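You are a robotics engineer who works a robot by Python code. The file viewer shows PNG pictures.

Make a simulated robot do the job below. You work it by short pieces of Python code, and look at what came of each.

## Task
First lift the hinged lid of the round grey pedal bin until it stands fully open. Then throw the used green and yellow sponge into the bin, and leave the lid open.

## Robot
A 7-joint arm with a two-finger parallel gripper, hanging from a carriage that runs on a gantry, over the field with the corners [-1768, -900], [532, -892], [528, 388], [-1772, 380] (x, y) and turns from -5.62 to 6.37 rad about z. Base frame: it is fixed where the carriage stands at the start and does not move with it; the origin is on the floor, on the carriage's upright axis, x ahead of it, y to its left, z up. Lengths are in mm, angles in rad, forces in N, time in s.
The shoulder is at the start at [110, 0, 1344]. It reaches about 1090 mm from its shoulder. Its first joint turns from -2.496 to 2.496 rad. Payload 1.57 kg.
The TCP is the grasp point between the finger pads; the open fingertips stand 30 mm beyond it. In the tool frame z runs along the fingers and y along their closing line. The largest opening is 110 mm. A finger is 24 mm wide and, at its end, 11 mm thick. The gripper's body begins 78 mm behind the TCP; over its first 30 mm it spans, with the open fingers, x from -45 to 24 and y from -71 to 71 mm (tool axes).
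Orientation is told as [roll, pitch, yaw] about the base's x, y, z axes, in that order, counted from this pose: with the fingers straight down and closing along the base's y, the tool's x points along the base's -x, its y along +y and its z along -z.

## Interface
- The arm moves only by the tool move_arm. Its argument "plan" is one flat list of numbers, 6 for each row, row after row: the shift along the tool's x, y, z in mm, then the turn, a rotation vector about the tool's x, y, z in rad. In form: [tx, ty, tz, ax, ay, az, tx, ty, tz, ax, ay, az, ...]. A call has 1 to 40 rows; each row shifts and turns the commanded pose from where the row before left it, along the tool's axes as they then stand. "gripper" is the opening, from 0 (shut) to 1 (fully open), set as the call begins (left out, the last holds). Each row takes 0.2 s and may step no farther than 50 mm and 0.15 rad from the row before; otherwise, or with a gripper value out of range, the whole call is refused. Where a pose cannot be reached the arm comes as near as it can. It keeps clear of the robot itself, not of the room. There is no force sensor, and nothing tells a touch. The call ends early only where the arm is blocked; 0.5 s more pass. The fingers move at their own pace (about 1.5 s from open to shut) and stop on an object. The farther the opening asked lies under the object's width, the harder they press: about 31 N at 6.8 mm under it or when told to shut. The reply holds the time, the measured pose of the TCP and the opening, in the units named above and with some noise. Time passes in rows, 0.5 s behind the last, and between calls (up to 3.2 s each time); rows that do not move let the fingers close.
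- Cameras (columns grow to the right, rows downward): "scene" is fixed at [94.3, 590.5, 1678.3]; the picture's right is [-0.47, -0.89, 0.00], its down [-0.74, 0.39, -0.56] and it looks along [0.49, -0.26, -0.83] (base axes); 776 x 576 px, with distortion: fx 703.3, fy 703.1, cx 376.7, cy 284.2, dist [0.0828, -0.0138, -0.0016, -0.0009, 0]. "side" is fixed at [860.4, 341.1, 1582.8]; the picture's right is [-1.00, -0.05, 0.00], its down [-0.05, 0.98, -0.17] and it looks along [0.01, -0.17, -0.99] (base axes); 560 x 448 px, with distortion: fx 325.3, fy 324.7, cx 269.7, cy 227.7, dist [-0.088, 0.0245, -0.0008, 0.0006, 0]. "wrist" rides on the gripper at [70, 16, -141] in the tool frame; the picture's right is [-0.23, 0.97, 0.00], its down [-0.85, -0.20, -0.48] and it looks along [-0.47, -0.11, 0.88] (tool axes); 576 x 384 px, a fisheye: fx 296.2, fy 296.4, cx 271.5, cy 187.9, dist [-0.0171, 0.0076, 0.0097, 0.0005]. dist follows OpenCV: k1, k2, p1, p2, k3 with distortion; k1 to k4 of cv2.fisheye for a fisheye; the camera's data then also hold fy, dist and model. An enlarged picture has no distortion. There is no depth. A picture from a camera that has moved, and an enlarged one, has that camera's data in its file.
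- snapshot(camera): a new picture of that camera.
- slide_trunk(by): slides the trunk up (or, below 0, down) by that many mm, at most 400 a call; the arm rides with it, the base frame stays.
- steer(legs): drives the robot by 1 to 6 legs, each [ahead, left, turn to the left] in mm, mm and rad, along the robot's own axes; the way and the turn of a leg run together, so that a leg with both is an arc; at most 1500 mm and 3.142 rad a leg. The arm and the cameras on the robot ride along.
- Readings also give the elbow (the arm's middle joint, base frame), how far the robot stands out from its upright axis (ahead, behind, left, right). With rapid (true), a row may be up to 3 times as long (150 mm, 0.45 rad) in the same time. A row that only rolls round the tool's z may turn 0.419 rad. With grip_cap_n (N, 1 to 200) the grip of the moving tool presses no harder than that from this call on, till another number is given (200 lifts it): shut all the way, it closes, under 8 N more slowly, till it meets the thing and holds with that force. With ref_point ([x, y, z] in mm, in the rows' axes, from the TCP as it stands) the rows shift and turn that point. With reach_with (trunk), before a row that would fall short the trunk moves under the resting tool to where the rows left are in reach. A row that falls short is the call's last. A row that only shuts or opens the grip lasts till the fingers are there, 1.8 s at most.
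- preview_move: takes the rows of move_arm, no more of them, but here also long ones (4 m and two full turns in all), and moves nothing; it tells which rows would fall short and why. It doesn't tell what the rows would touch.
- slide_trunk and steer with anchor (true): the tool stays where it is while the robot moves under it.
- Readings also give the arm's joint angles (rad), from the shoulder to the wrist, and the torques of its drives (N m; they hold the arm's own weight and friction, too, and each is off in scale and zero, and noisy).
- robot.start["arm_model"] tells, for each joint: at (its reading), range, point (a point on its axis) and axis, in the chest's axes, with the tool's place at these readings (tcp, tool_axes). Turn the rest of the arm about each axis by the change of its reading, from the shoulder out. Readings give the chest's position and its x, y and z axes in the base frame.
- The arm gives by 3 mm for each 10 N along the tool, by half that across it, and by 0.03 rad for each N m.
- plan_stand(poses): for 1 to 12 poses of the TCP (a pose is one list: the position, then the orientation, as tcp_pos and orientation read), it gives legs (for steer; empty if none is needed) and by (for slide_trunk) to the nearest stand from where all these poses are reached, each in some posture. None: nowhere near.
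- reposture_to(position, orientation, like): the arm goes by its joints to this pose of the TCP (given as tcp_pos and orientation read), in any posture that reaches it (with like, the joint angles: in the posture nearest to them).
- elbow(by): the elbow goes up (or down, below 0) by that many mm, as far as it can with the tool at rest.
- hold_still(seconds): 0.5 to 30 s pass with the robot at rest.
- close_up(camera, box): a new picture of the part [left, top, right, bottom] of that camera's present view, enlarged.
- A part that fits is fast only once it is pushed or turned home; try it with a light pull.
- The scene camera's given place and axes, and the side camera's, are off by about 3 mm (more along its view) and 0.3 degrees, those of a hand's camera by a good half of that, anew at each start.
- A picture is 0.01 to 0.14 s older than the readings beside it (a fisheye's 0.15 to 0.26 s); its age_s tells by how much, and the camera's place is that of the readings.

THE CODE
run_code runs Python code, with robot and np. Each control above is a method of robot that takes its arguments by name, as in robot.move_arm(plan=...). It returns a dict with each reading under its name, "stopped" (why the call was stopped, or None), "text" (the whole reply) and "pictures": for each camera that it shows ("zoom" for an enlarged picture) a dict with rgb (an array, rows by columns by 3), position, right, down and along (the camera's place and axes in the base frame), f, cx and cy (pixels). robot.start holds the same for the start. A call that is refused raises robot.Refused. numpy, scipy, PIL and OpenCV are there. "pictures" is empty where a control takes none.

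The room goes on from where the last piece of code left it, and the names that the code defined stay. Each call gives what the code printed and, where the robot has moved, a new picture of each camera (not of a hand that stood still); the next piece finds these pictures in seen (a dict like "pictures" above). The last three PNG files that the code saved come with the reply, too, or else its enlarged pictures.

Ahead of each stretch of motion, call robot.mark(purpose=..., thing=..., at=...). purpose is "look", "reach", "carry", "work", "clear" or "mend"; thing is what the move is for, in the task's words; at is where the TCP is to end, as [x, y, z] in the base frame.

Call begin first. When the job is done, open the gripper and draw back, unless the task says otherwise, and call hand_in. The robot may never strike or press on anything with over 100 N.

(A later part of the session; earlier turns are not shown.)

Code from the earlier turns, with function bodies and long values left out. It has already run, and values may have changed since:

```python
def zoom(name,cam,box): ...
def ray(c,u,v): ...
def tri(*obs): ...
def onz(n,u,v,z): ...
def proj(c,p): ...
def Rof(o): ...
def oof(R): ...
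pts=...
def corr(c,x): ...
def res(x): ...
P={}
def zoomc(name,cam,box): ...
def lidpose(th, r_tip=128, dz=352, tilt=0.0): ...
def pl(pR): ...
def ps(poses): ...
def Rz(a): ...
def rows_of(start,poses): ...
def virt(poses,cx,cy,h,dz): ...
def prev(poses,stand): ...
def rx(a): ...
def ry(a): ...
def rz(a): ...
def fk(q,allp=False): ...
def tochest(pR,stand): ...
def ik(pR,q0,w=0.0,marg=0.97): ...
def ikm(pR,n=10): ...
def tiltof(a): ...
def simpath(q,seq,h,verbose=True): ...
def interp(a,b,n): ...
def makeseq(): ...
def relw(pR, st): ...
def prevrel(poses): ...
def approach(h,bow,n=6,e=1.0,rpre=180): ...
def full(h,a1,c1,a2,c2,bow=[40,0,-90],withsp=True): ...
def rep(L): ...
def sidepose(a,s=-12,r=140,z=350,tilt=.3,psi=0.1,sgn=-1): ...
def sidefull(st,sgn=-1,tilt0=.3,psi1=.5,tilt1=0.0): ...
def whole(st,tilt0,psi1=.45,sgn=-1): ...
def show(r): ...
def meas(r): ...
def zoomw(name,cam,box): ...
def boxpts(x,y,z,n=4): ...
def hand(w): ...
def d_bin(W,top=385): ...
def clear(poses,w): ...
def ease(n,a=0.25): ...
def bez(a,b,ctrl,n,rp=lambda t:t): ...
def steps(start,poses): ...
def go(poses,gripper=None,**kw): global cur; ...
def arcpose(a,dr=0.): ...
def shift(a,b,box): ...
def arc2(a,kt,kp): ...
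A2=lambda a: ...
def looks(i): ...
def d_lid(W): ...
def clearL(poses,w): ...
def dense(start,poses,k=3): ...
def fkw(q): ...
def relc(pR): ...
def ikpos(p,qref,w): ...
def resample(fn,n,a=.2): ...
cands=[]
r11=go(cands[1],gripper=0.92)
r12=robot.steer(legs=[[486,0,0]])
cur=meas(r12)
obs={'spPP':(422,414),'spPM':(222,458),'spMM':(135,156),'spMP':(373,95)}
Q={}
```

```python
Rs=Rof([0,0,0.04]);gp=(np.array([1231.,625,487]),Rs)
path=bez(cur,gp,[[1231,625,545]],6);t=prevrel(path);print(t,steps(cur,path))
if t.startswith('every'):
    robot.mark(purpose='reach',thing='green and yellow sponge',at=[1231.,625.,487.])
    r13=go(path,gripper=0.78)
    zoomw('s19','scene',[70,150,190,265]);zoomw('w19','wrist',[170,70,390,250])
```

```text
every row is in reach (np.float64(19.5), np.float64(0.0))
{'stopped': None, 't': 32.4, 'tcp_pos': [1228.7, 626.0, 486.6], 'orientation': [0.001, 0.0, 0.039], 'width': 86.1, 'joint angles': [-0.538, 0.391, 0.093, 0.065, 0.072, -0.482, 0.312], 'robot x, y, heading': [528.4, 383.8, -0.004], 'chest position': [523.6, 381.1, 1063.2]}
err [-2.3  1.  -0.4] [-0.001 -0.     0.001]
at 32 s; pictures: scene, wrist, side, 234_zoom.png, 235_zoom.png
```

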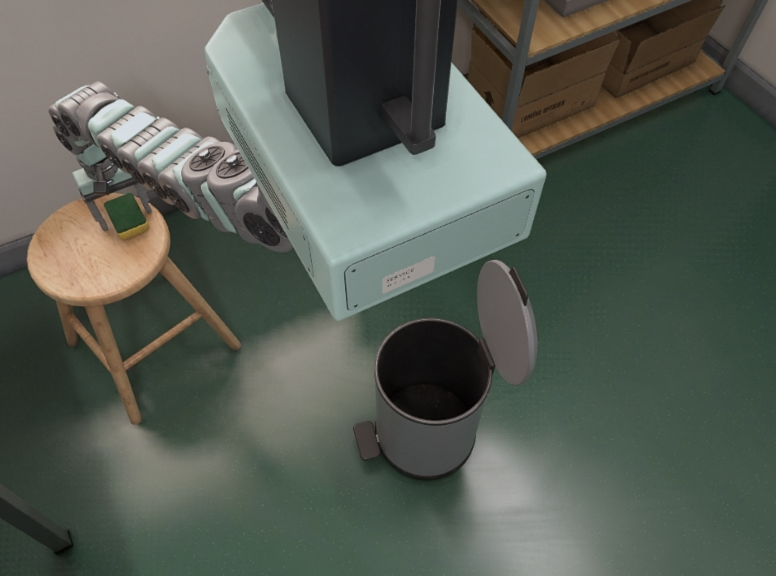

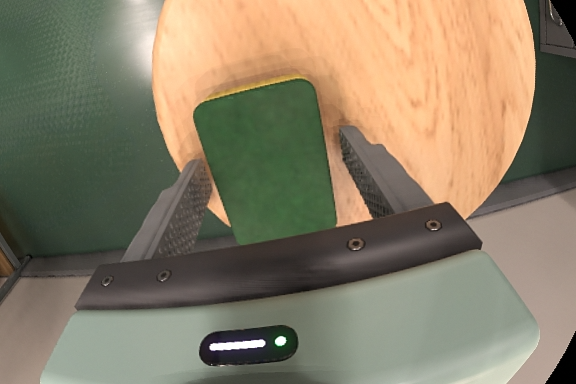

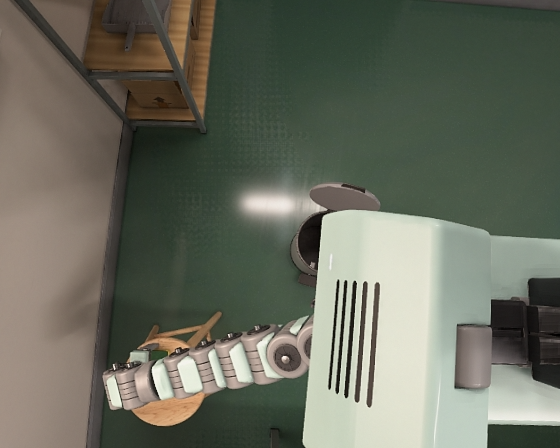

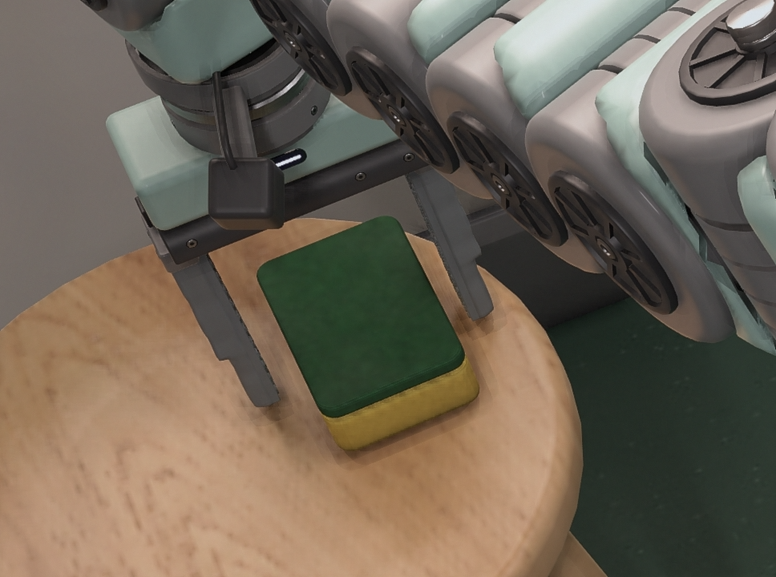

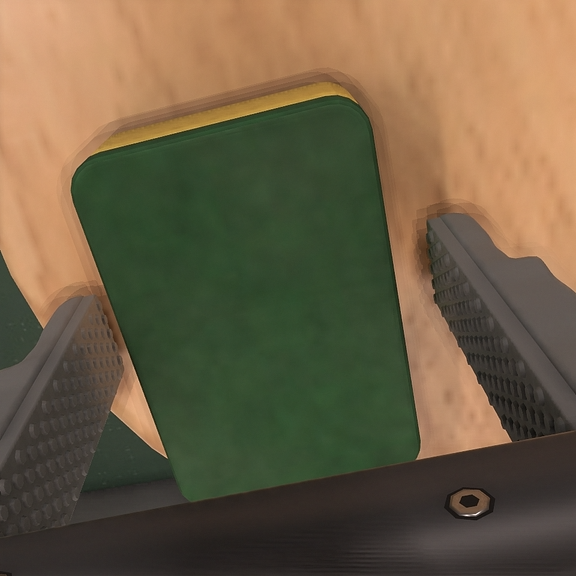

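```python
best=None
for back in (90,120,150):
    lift=(gp[0]+np.array([-0.9*back,-0.43*back,45]),Rs)
    pth=bez(cur,lift,[gp[0]+[0,0,60]],7)
    t=prevrel(pth+[(lift[0]+[0,0,-80],Rs),(lift[0]+[0,0,-165],Rs),(lift[0]+[0,0,-40],Rs)]);print(back,t[:150],steps(cur,pth))
    if t.startswith('every') and best is None:best=pth
if best:
    r14=robot.move_arm(plan=[0]*6,gripper=0,grip_cap_n=12);show(r14)
    if 45<r14['width']<68:
        robot.mark(purpose='carry',thing='green and yellow sponge',at=[643.,198.,370.])
        r15=go(best)
```

```text
90 every row is in reach (np.float64(24.1), np.float64(0.0))
120 every row is in reach (np.float64(32.2), np.float64(0.0))
150 every row is in reach (np.float64(40.2), np.float64(0.0))
{'stopped': None, 't': 36.1, 'tcp_pos': [1229.0, 625.8, 486.5], 'orientation': [0.003, 0.0, 0.039], 'width': 45.4, 'joint angles': [-0.538, 0.393, 0.093, 0.065, 0.073, -0.48, 0.311], 'robot x, y, heading': [528.4, 383.7, -0.004], 'chest position': [523.5, 381.1, 1063.2]}
{'stopped': None, 't': 38.2, 'tcp_pos': [1150.7, 587.7, 532.4], 'orientation': [0.001, 0.002, 0.042], 'width': 37.7, 'joint angles': [-0.663, 0.216, 0.283, 0.347, 0.508, -0.689, 0.508], 'robot x, y, heading': [528.4, 383.8, -0.004], 'chest position': [523.5, 379.5, 1061.6]}
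err [0.7 1.4 0.4] [-0.001  0.002 -0.002]
at 38 s; pictures: scene, wrist, side
```

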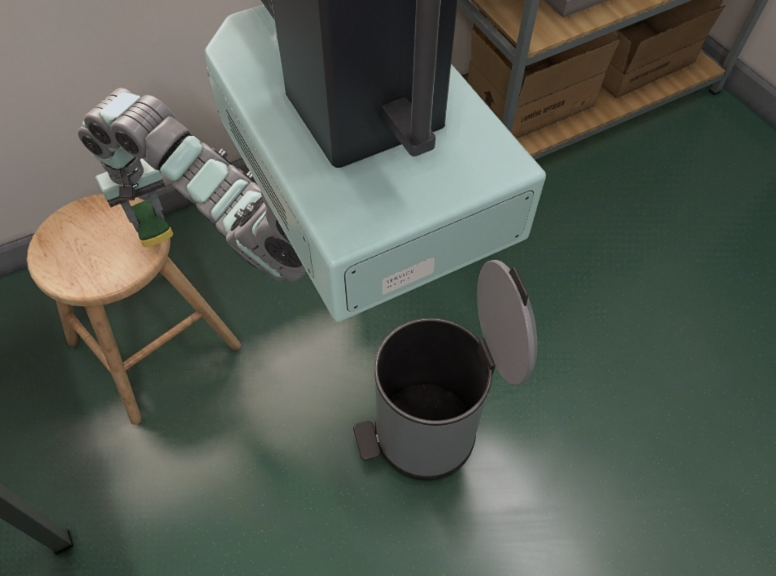

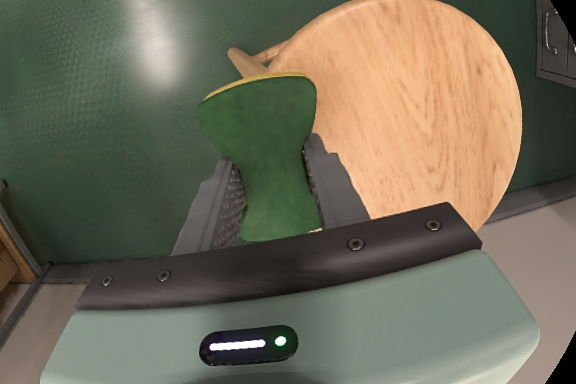

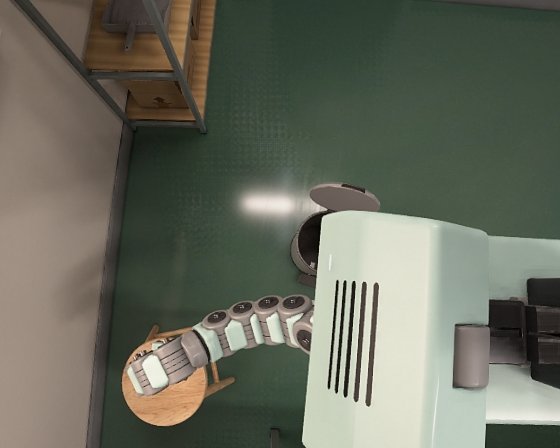

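```python
d=np.array([644,203,0])-np.array([*meas(r15)[0][:2],0]);q=np.array(r15['joint angles']);ch=np.array(fk(q,True)[3])[:-1]+np.array(r15['chest position'])
print(d,'arm axis to lid',min(d_lid(ch+d*t) for t in np.linspace(0,1,11)))
cl=clearL([(cur[0]+d*t,cur[1]) for t in np.linspace(0,1,6)]+[(cur[0]+d+[0,0,-z],cur[1]) for z in (50,100,162)],90);print(cl)
qd,e=ik((cur[0]+[0,0,-162]-np.array(r15['chest position']),cur[1]),q,w=1.);ch2=np.array(fk(qd,True)[3])[:-1]+np.array(r15['chest position'])+d
print('at drop',e,d_lid(ch2),ch2.round())
if min(min(v) for v in cl.values())>30:
    leg=Rz(0.006)@d
    r16=robot.steer(legs=[[float(leg[0]),float(leg[1]),0]]);show(r16);cur=meas(r16)
```

```text
[-506.7 -384.7    0. ] arm axis to lid 182.33673440205288
{'fingers': [644, 521, 401, 287, 187, 90, 85, 81, 77], 'body': [639, 518, 400, 288, 183, 85, 80, 76, 70], 'cam': [652, 539, 430, 328, 231, 147, 131, 121, 115]}
at drop 0.003398587773568597 147.1490521155668 [[ 127.   -5. 1147.]
 [ 127.   -5. 1062.]
 [ 139.    6.  999.]
 [ 162.   26.  942.]
 [ 195.   56.  894.]
 [ 236.   74.  847.]
 [ 284.   81.  804.]
 [ 337.   92.  768.]
 [ 394.  107.  740.]
 [ 452.  127.  720.]
 [ 512.  150.  709.]
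 [ 567.  172.  700.]
 [ 616.  191.  661.]
 [ 643.  202.  603.]
 [ 643.  202.  543.]]
{'stopped': None, 't': 42.1, 'tcp_pos': [639.6, 201.0, 531.5], 'orientation': [0.001, 0.003, 0.036], 'width': 36.5, 'joint angles': [-0.663, 0.216, 0.281, 0.347, 0.506, -0.689, 0.508], 'robot x, y, heading': [13.1, -0.1, -0.016], 'chest position': [11.4, -1.8, 1060.6]}
at 42 s; pictures: scene, wrist, side
```

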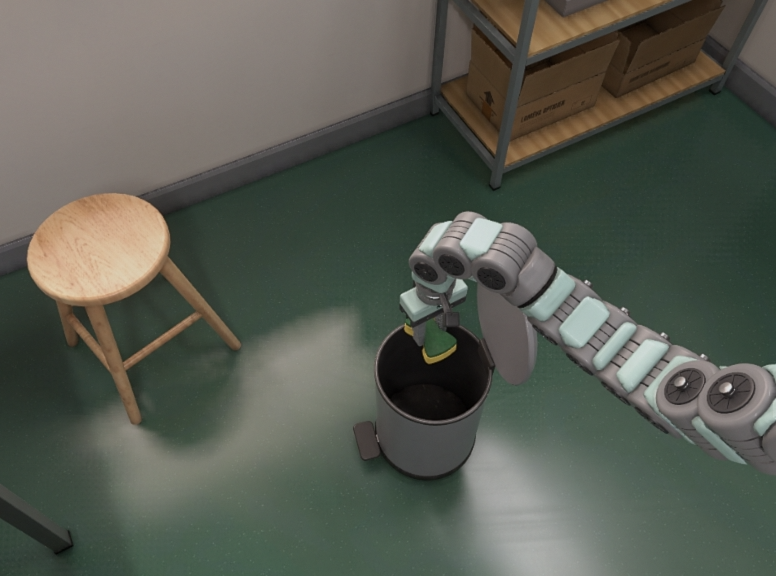

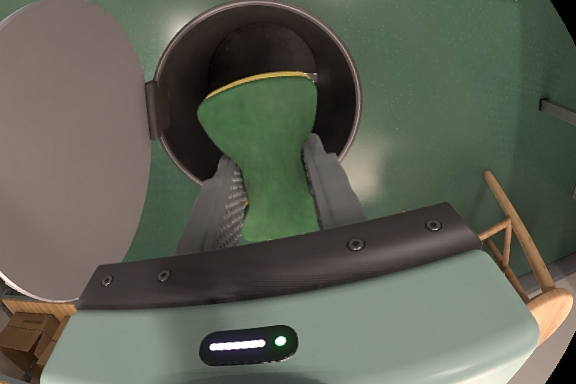

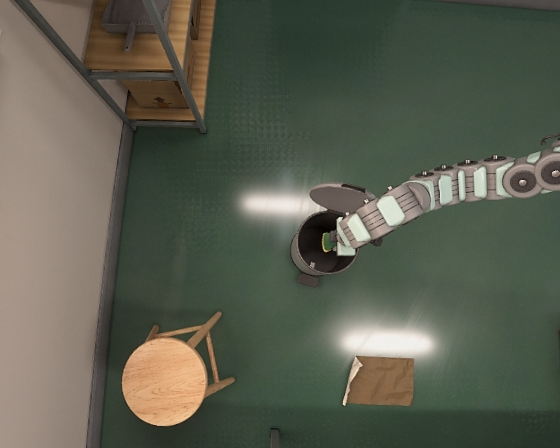

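```python
dp=(np.array([641.,194,368]),cur[1])
path=bez(cur,dp,[],7);t=prevrel(path);print(t,steps(cur,path),clearL([dp],100))
if t.startswith('every'):
    robot.mark(purpose='carry',thing='green and yellow sponge',at=[641.,194.,368.])
    r17=go(path)
    if np.linalg.norm(meas(r17)[0]-dp[0])<10:
        robot.mark(purpose='clear',thing='green and yellow sponge',at=[641.,194.,368.])
        r18=robot.move_arm(plan=[0]*6,gripper=0.9,grip_cap_n=200);show(r18)
```

```text
every row is in reach (np.float64(26.6), np.float64(0.0)) {'fingers': [65], 'body': [62], 'cam': [108]}
{'stopped': None, 't': 44.5, 'tcp_pos': [641.3, 193.1, 368.0], 'orientation': [0.001, 0.003, 0.036], 'width': 36.5, 'joint angles': [-0.805, 0.262, 0.257, 0.113, 0.37, -0.442, 0.281], 'robot x, y, heading': [12.9, -0.2, -0.016], 'chest position': [11.1, -0.1, 1066.8]}
err [ 0.3 -0.9  0. ] [0. 0. 0.]
{'stopped': None, 't': 46.5, 'tcp_pos': [641.1, 193.3, 368.3], 'orientation': [0.001, 0.003, 0.036], 'width': 99.2, 'joint angles': [-0.805, 0.26, 0.257, 0.115, 0.37, -0.443, 0.283], 'robot x, y, heading': [12.9, -0.2, -0.016], 'chest position': [11.1, 0.0, 1066.8]}
at 47 s; pictures: scene, wrist, side
```

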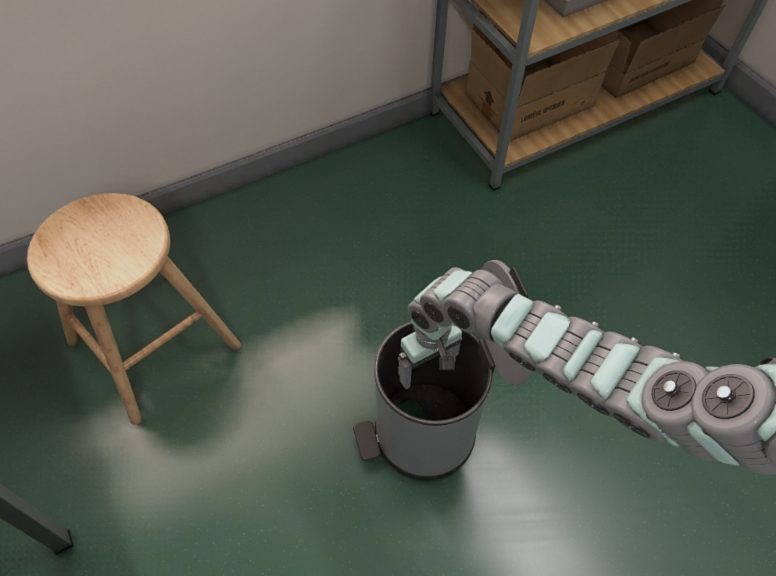

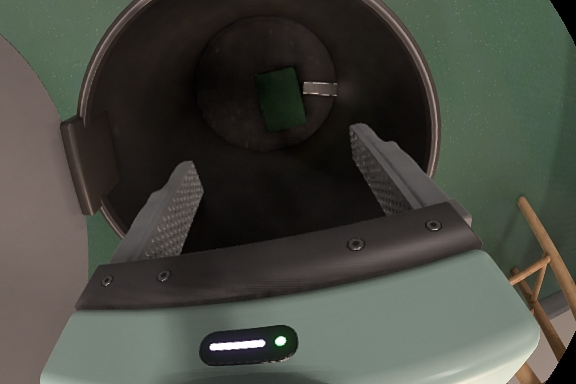

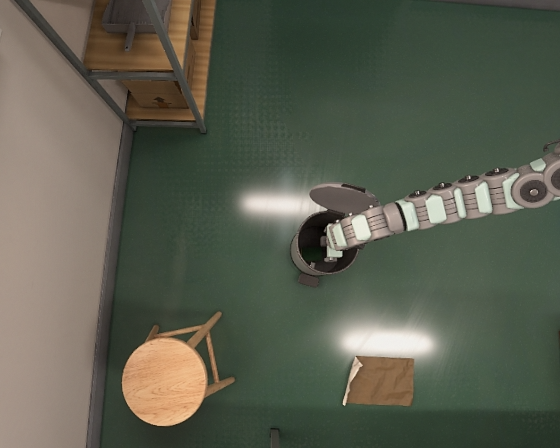

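```python
end=(np.array([575.,345,540]),cur[1])
path=bez(cur,end,[[641,200,500]],9);t=prevrel(path);cl=clearL(path,110);print(t,steps(cur,path),{k:min(v) for k,v in cl.items()})
if t.startswith('every'):
    robot.mark(purpose='clear',thing='pedal bin',at=[575.,345.,540.])
    r19=go(path,gripper=1.0)
    zoomw('d20','side',[280,165,390,295]);zoomw('s20','scene',[345,250,555,490])
    print('vs lid at stop',shift('d17','d20',(180,50,440,160)),shift('d17','d20',(150,360,230,415)))
```

```text
every row is in reach (np.float64(35.8), np.float64(0.0)) {'fingers': 60, 'body': 65, 'cam': 110}
{'stopped': None, 't': 49.1, 'tcp_pos': [574.2, 344.7, 541.3], 'orientation': [0.003, 0.003, 0.036], 'width': 109.8, 'joint angles': [-0.997, 0.232, 0.295, 0.305, 0.485, -0.654, 0.742], 'robot x, y, heading': [12.9, -0.2, -0.016], 'chest position': [11.8, -1.2, 1085.9]}
err [-0.8 -0.3  1.3] [-0.002  0.    -0.   ]
vs lid at stop (0, 0, 1.0) (0, 0, 0.98)
at 49 s; pictures: scene, wrist, side, 251_zoom.png, 252_zoom.png
```

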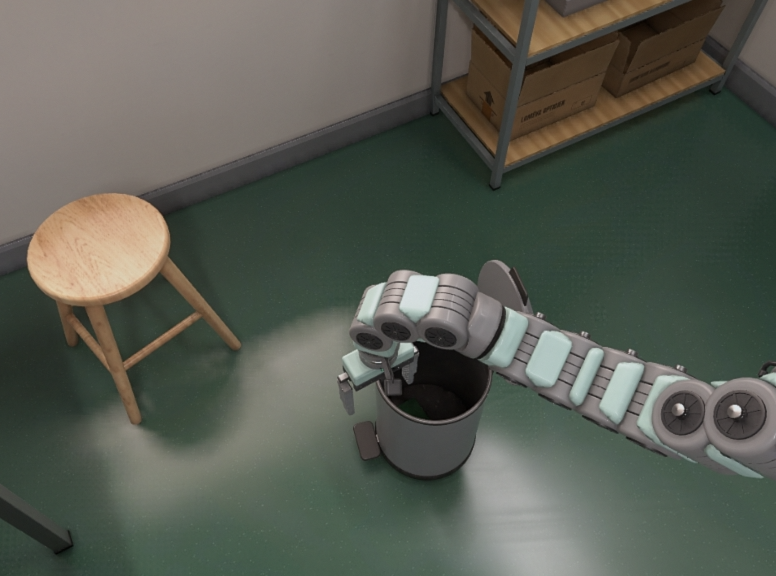

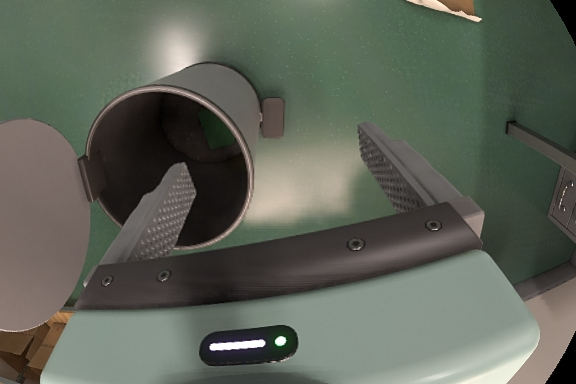

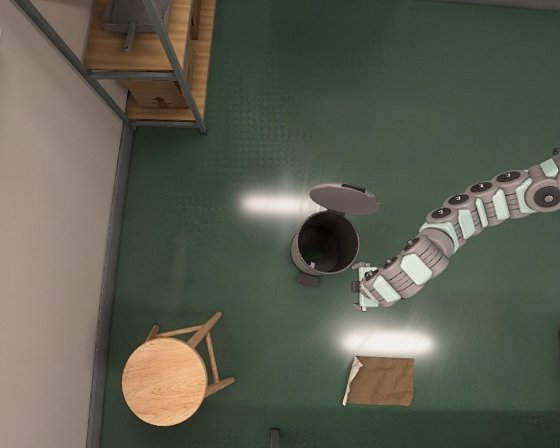

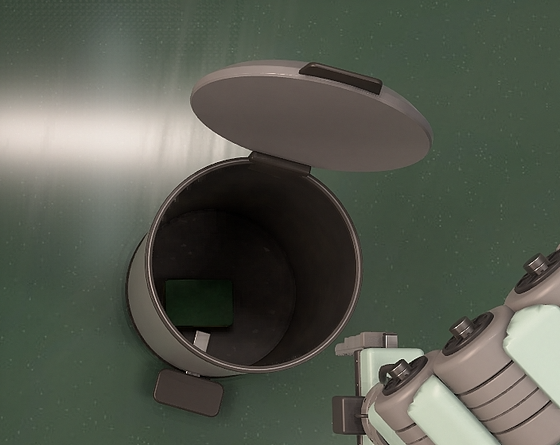

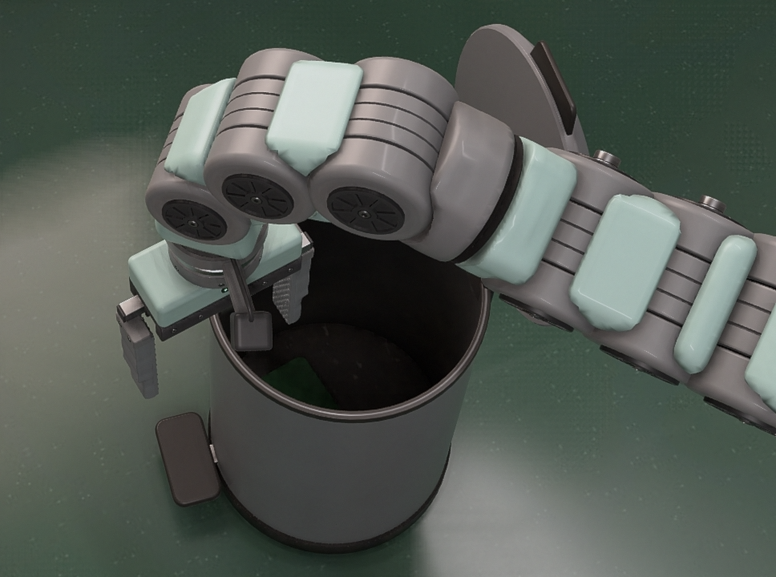

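Request:
hand_in()

```text
Handed in.
```

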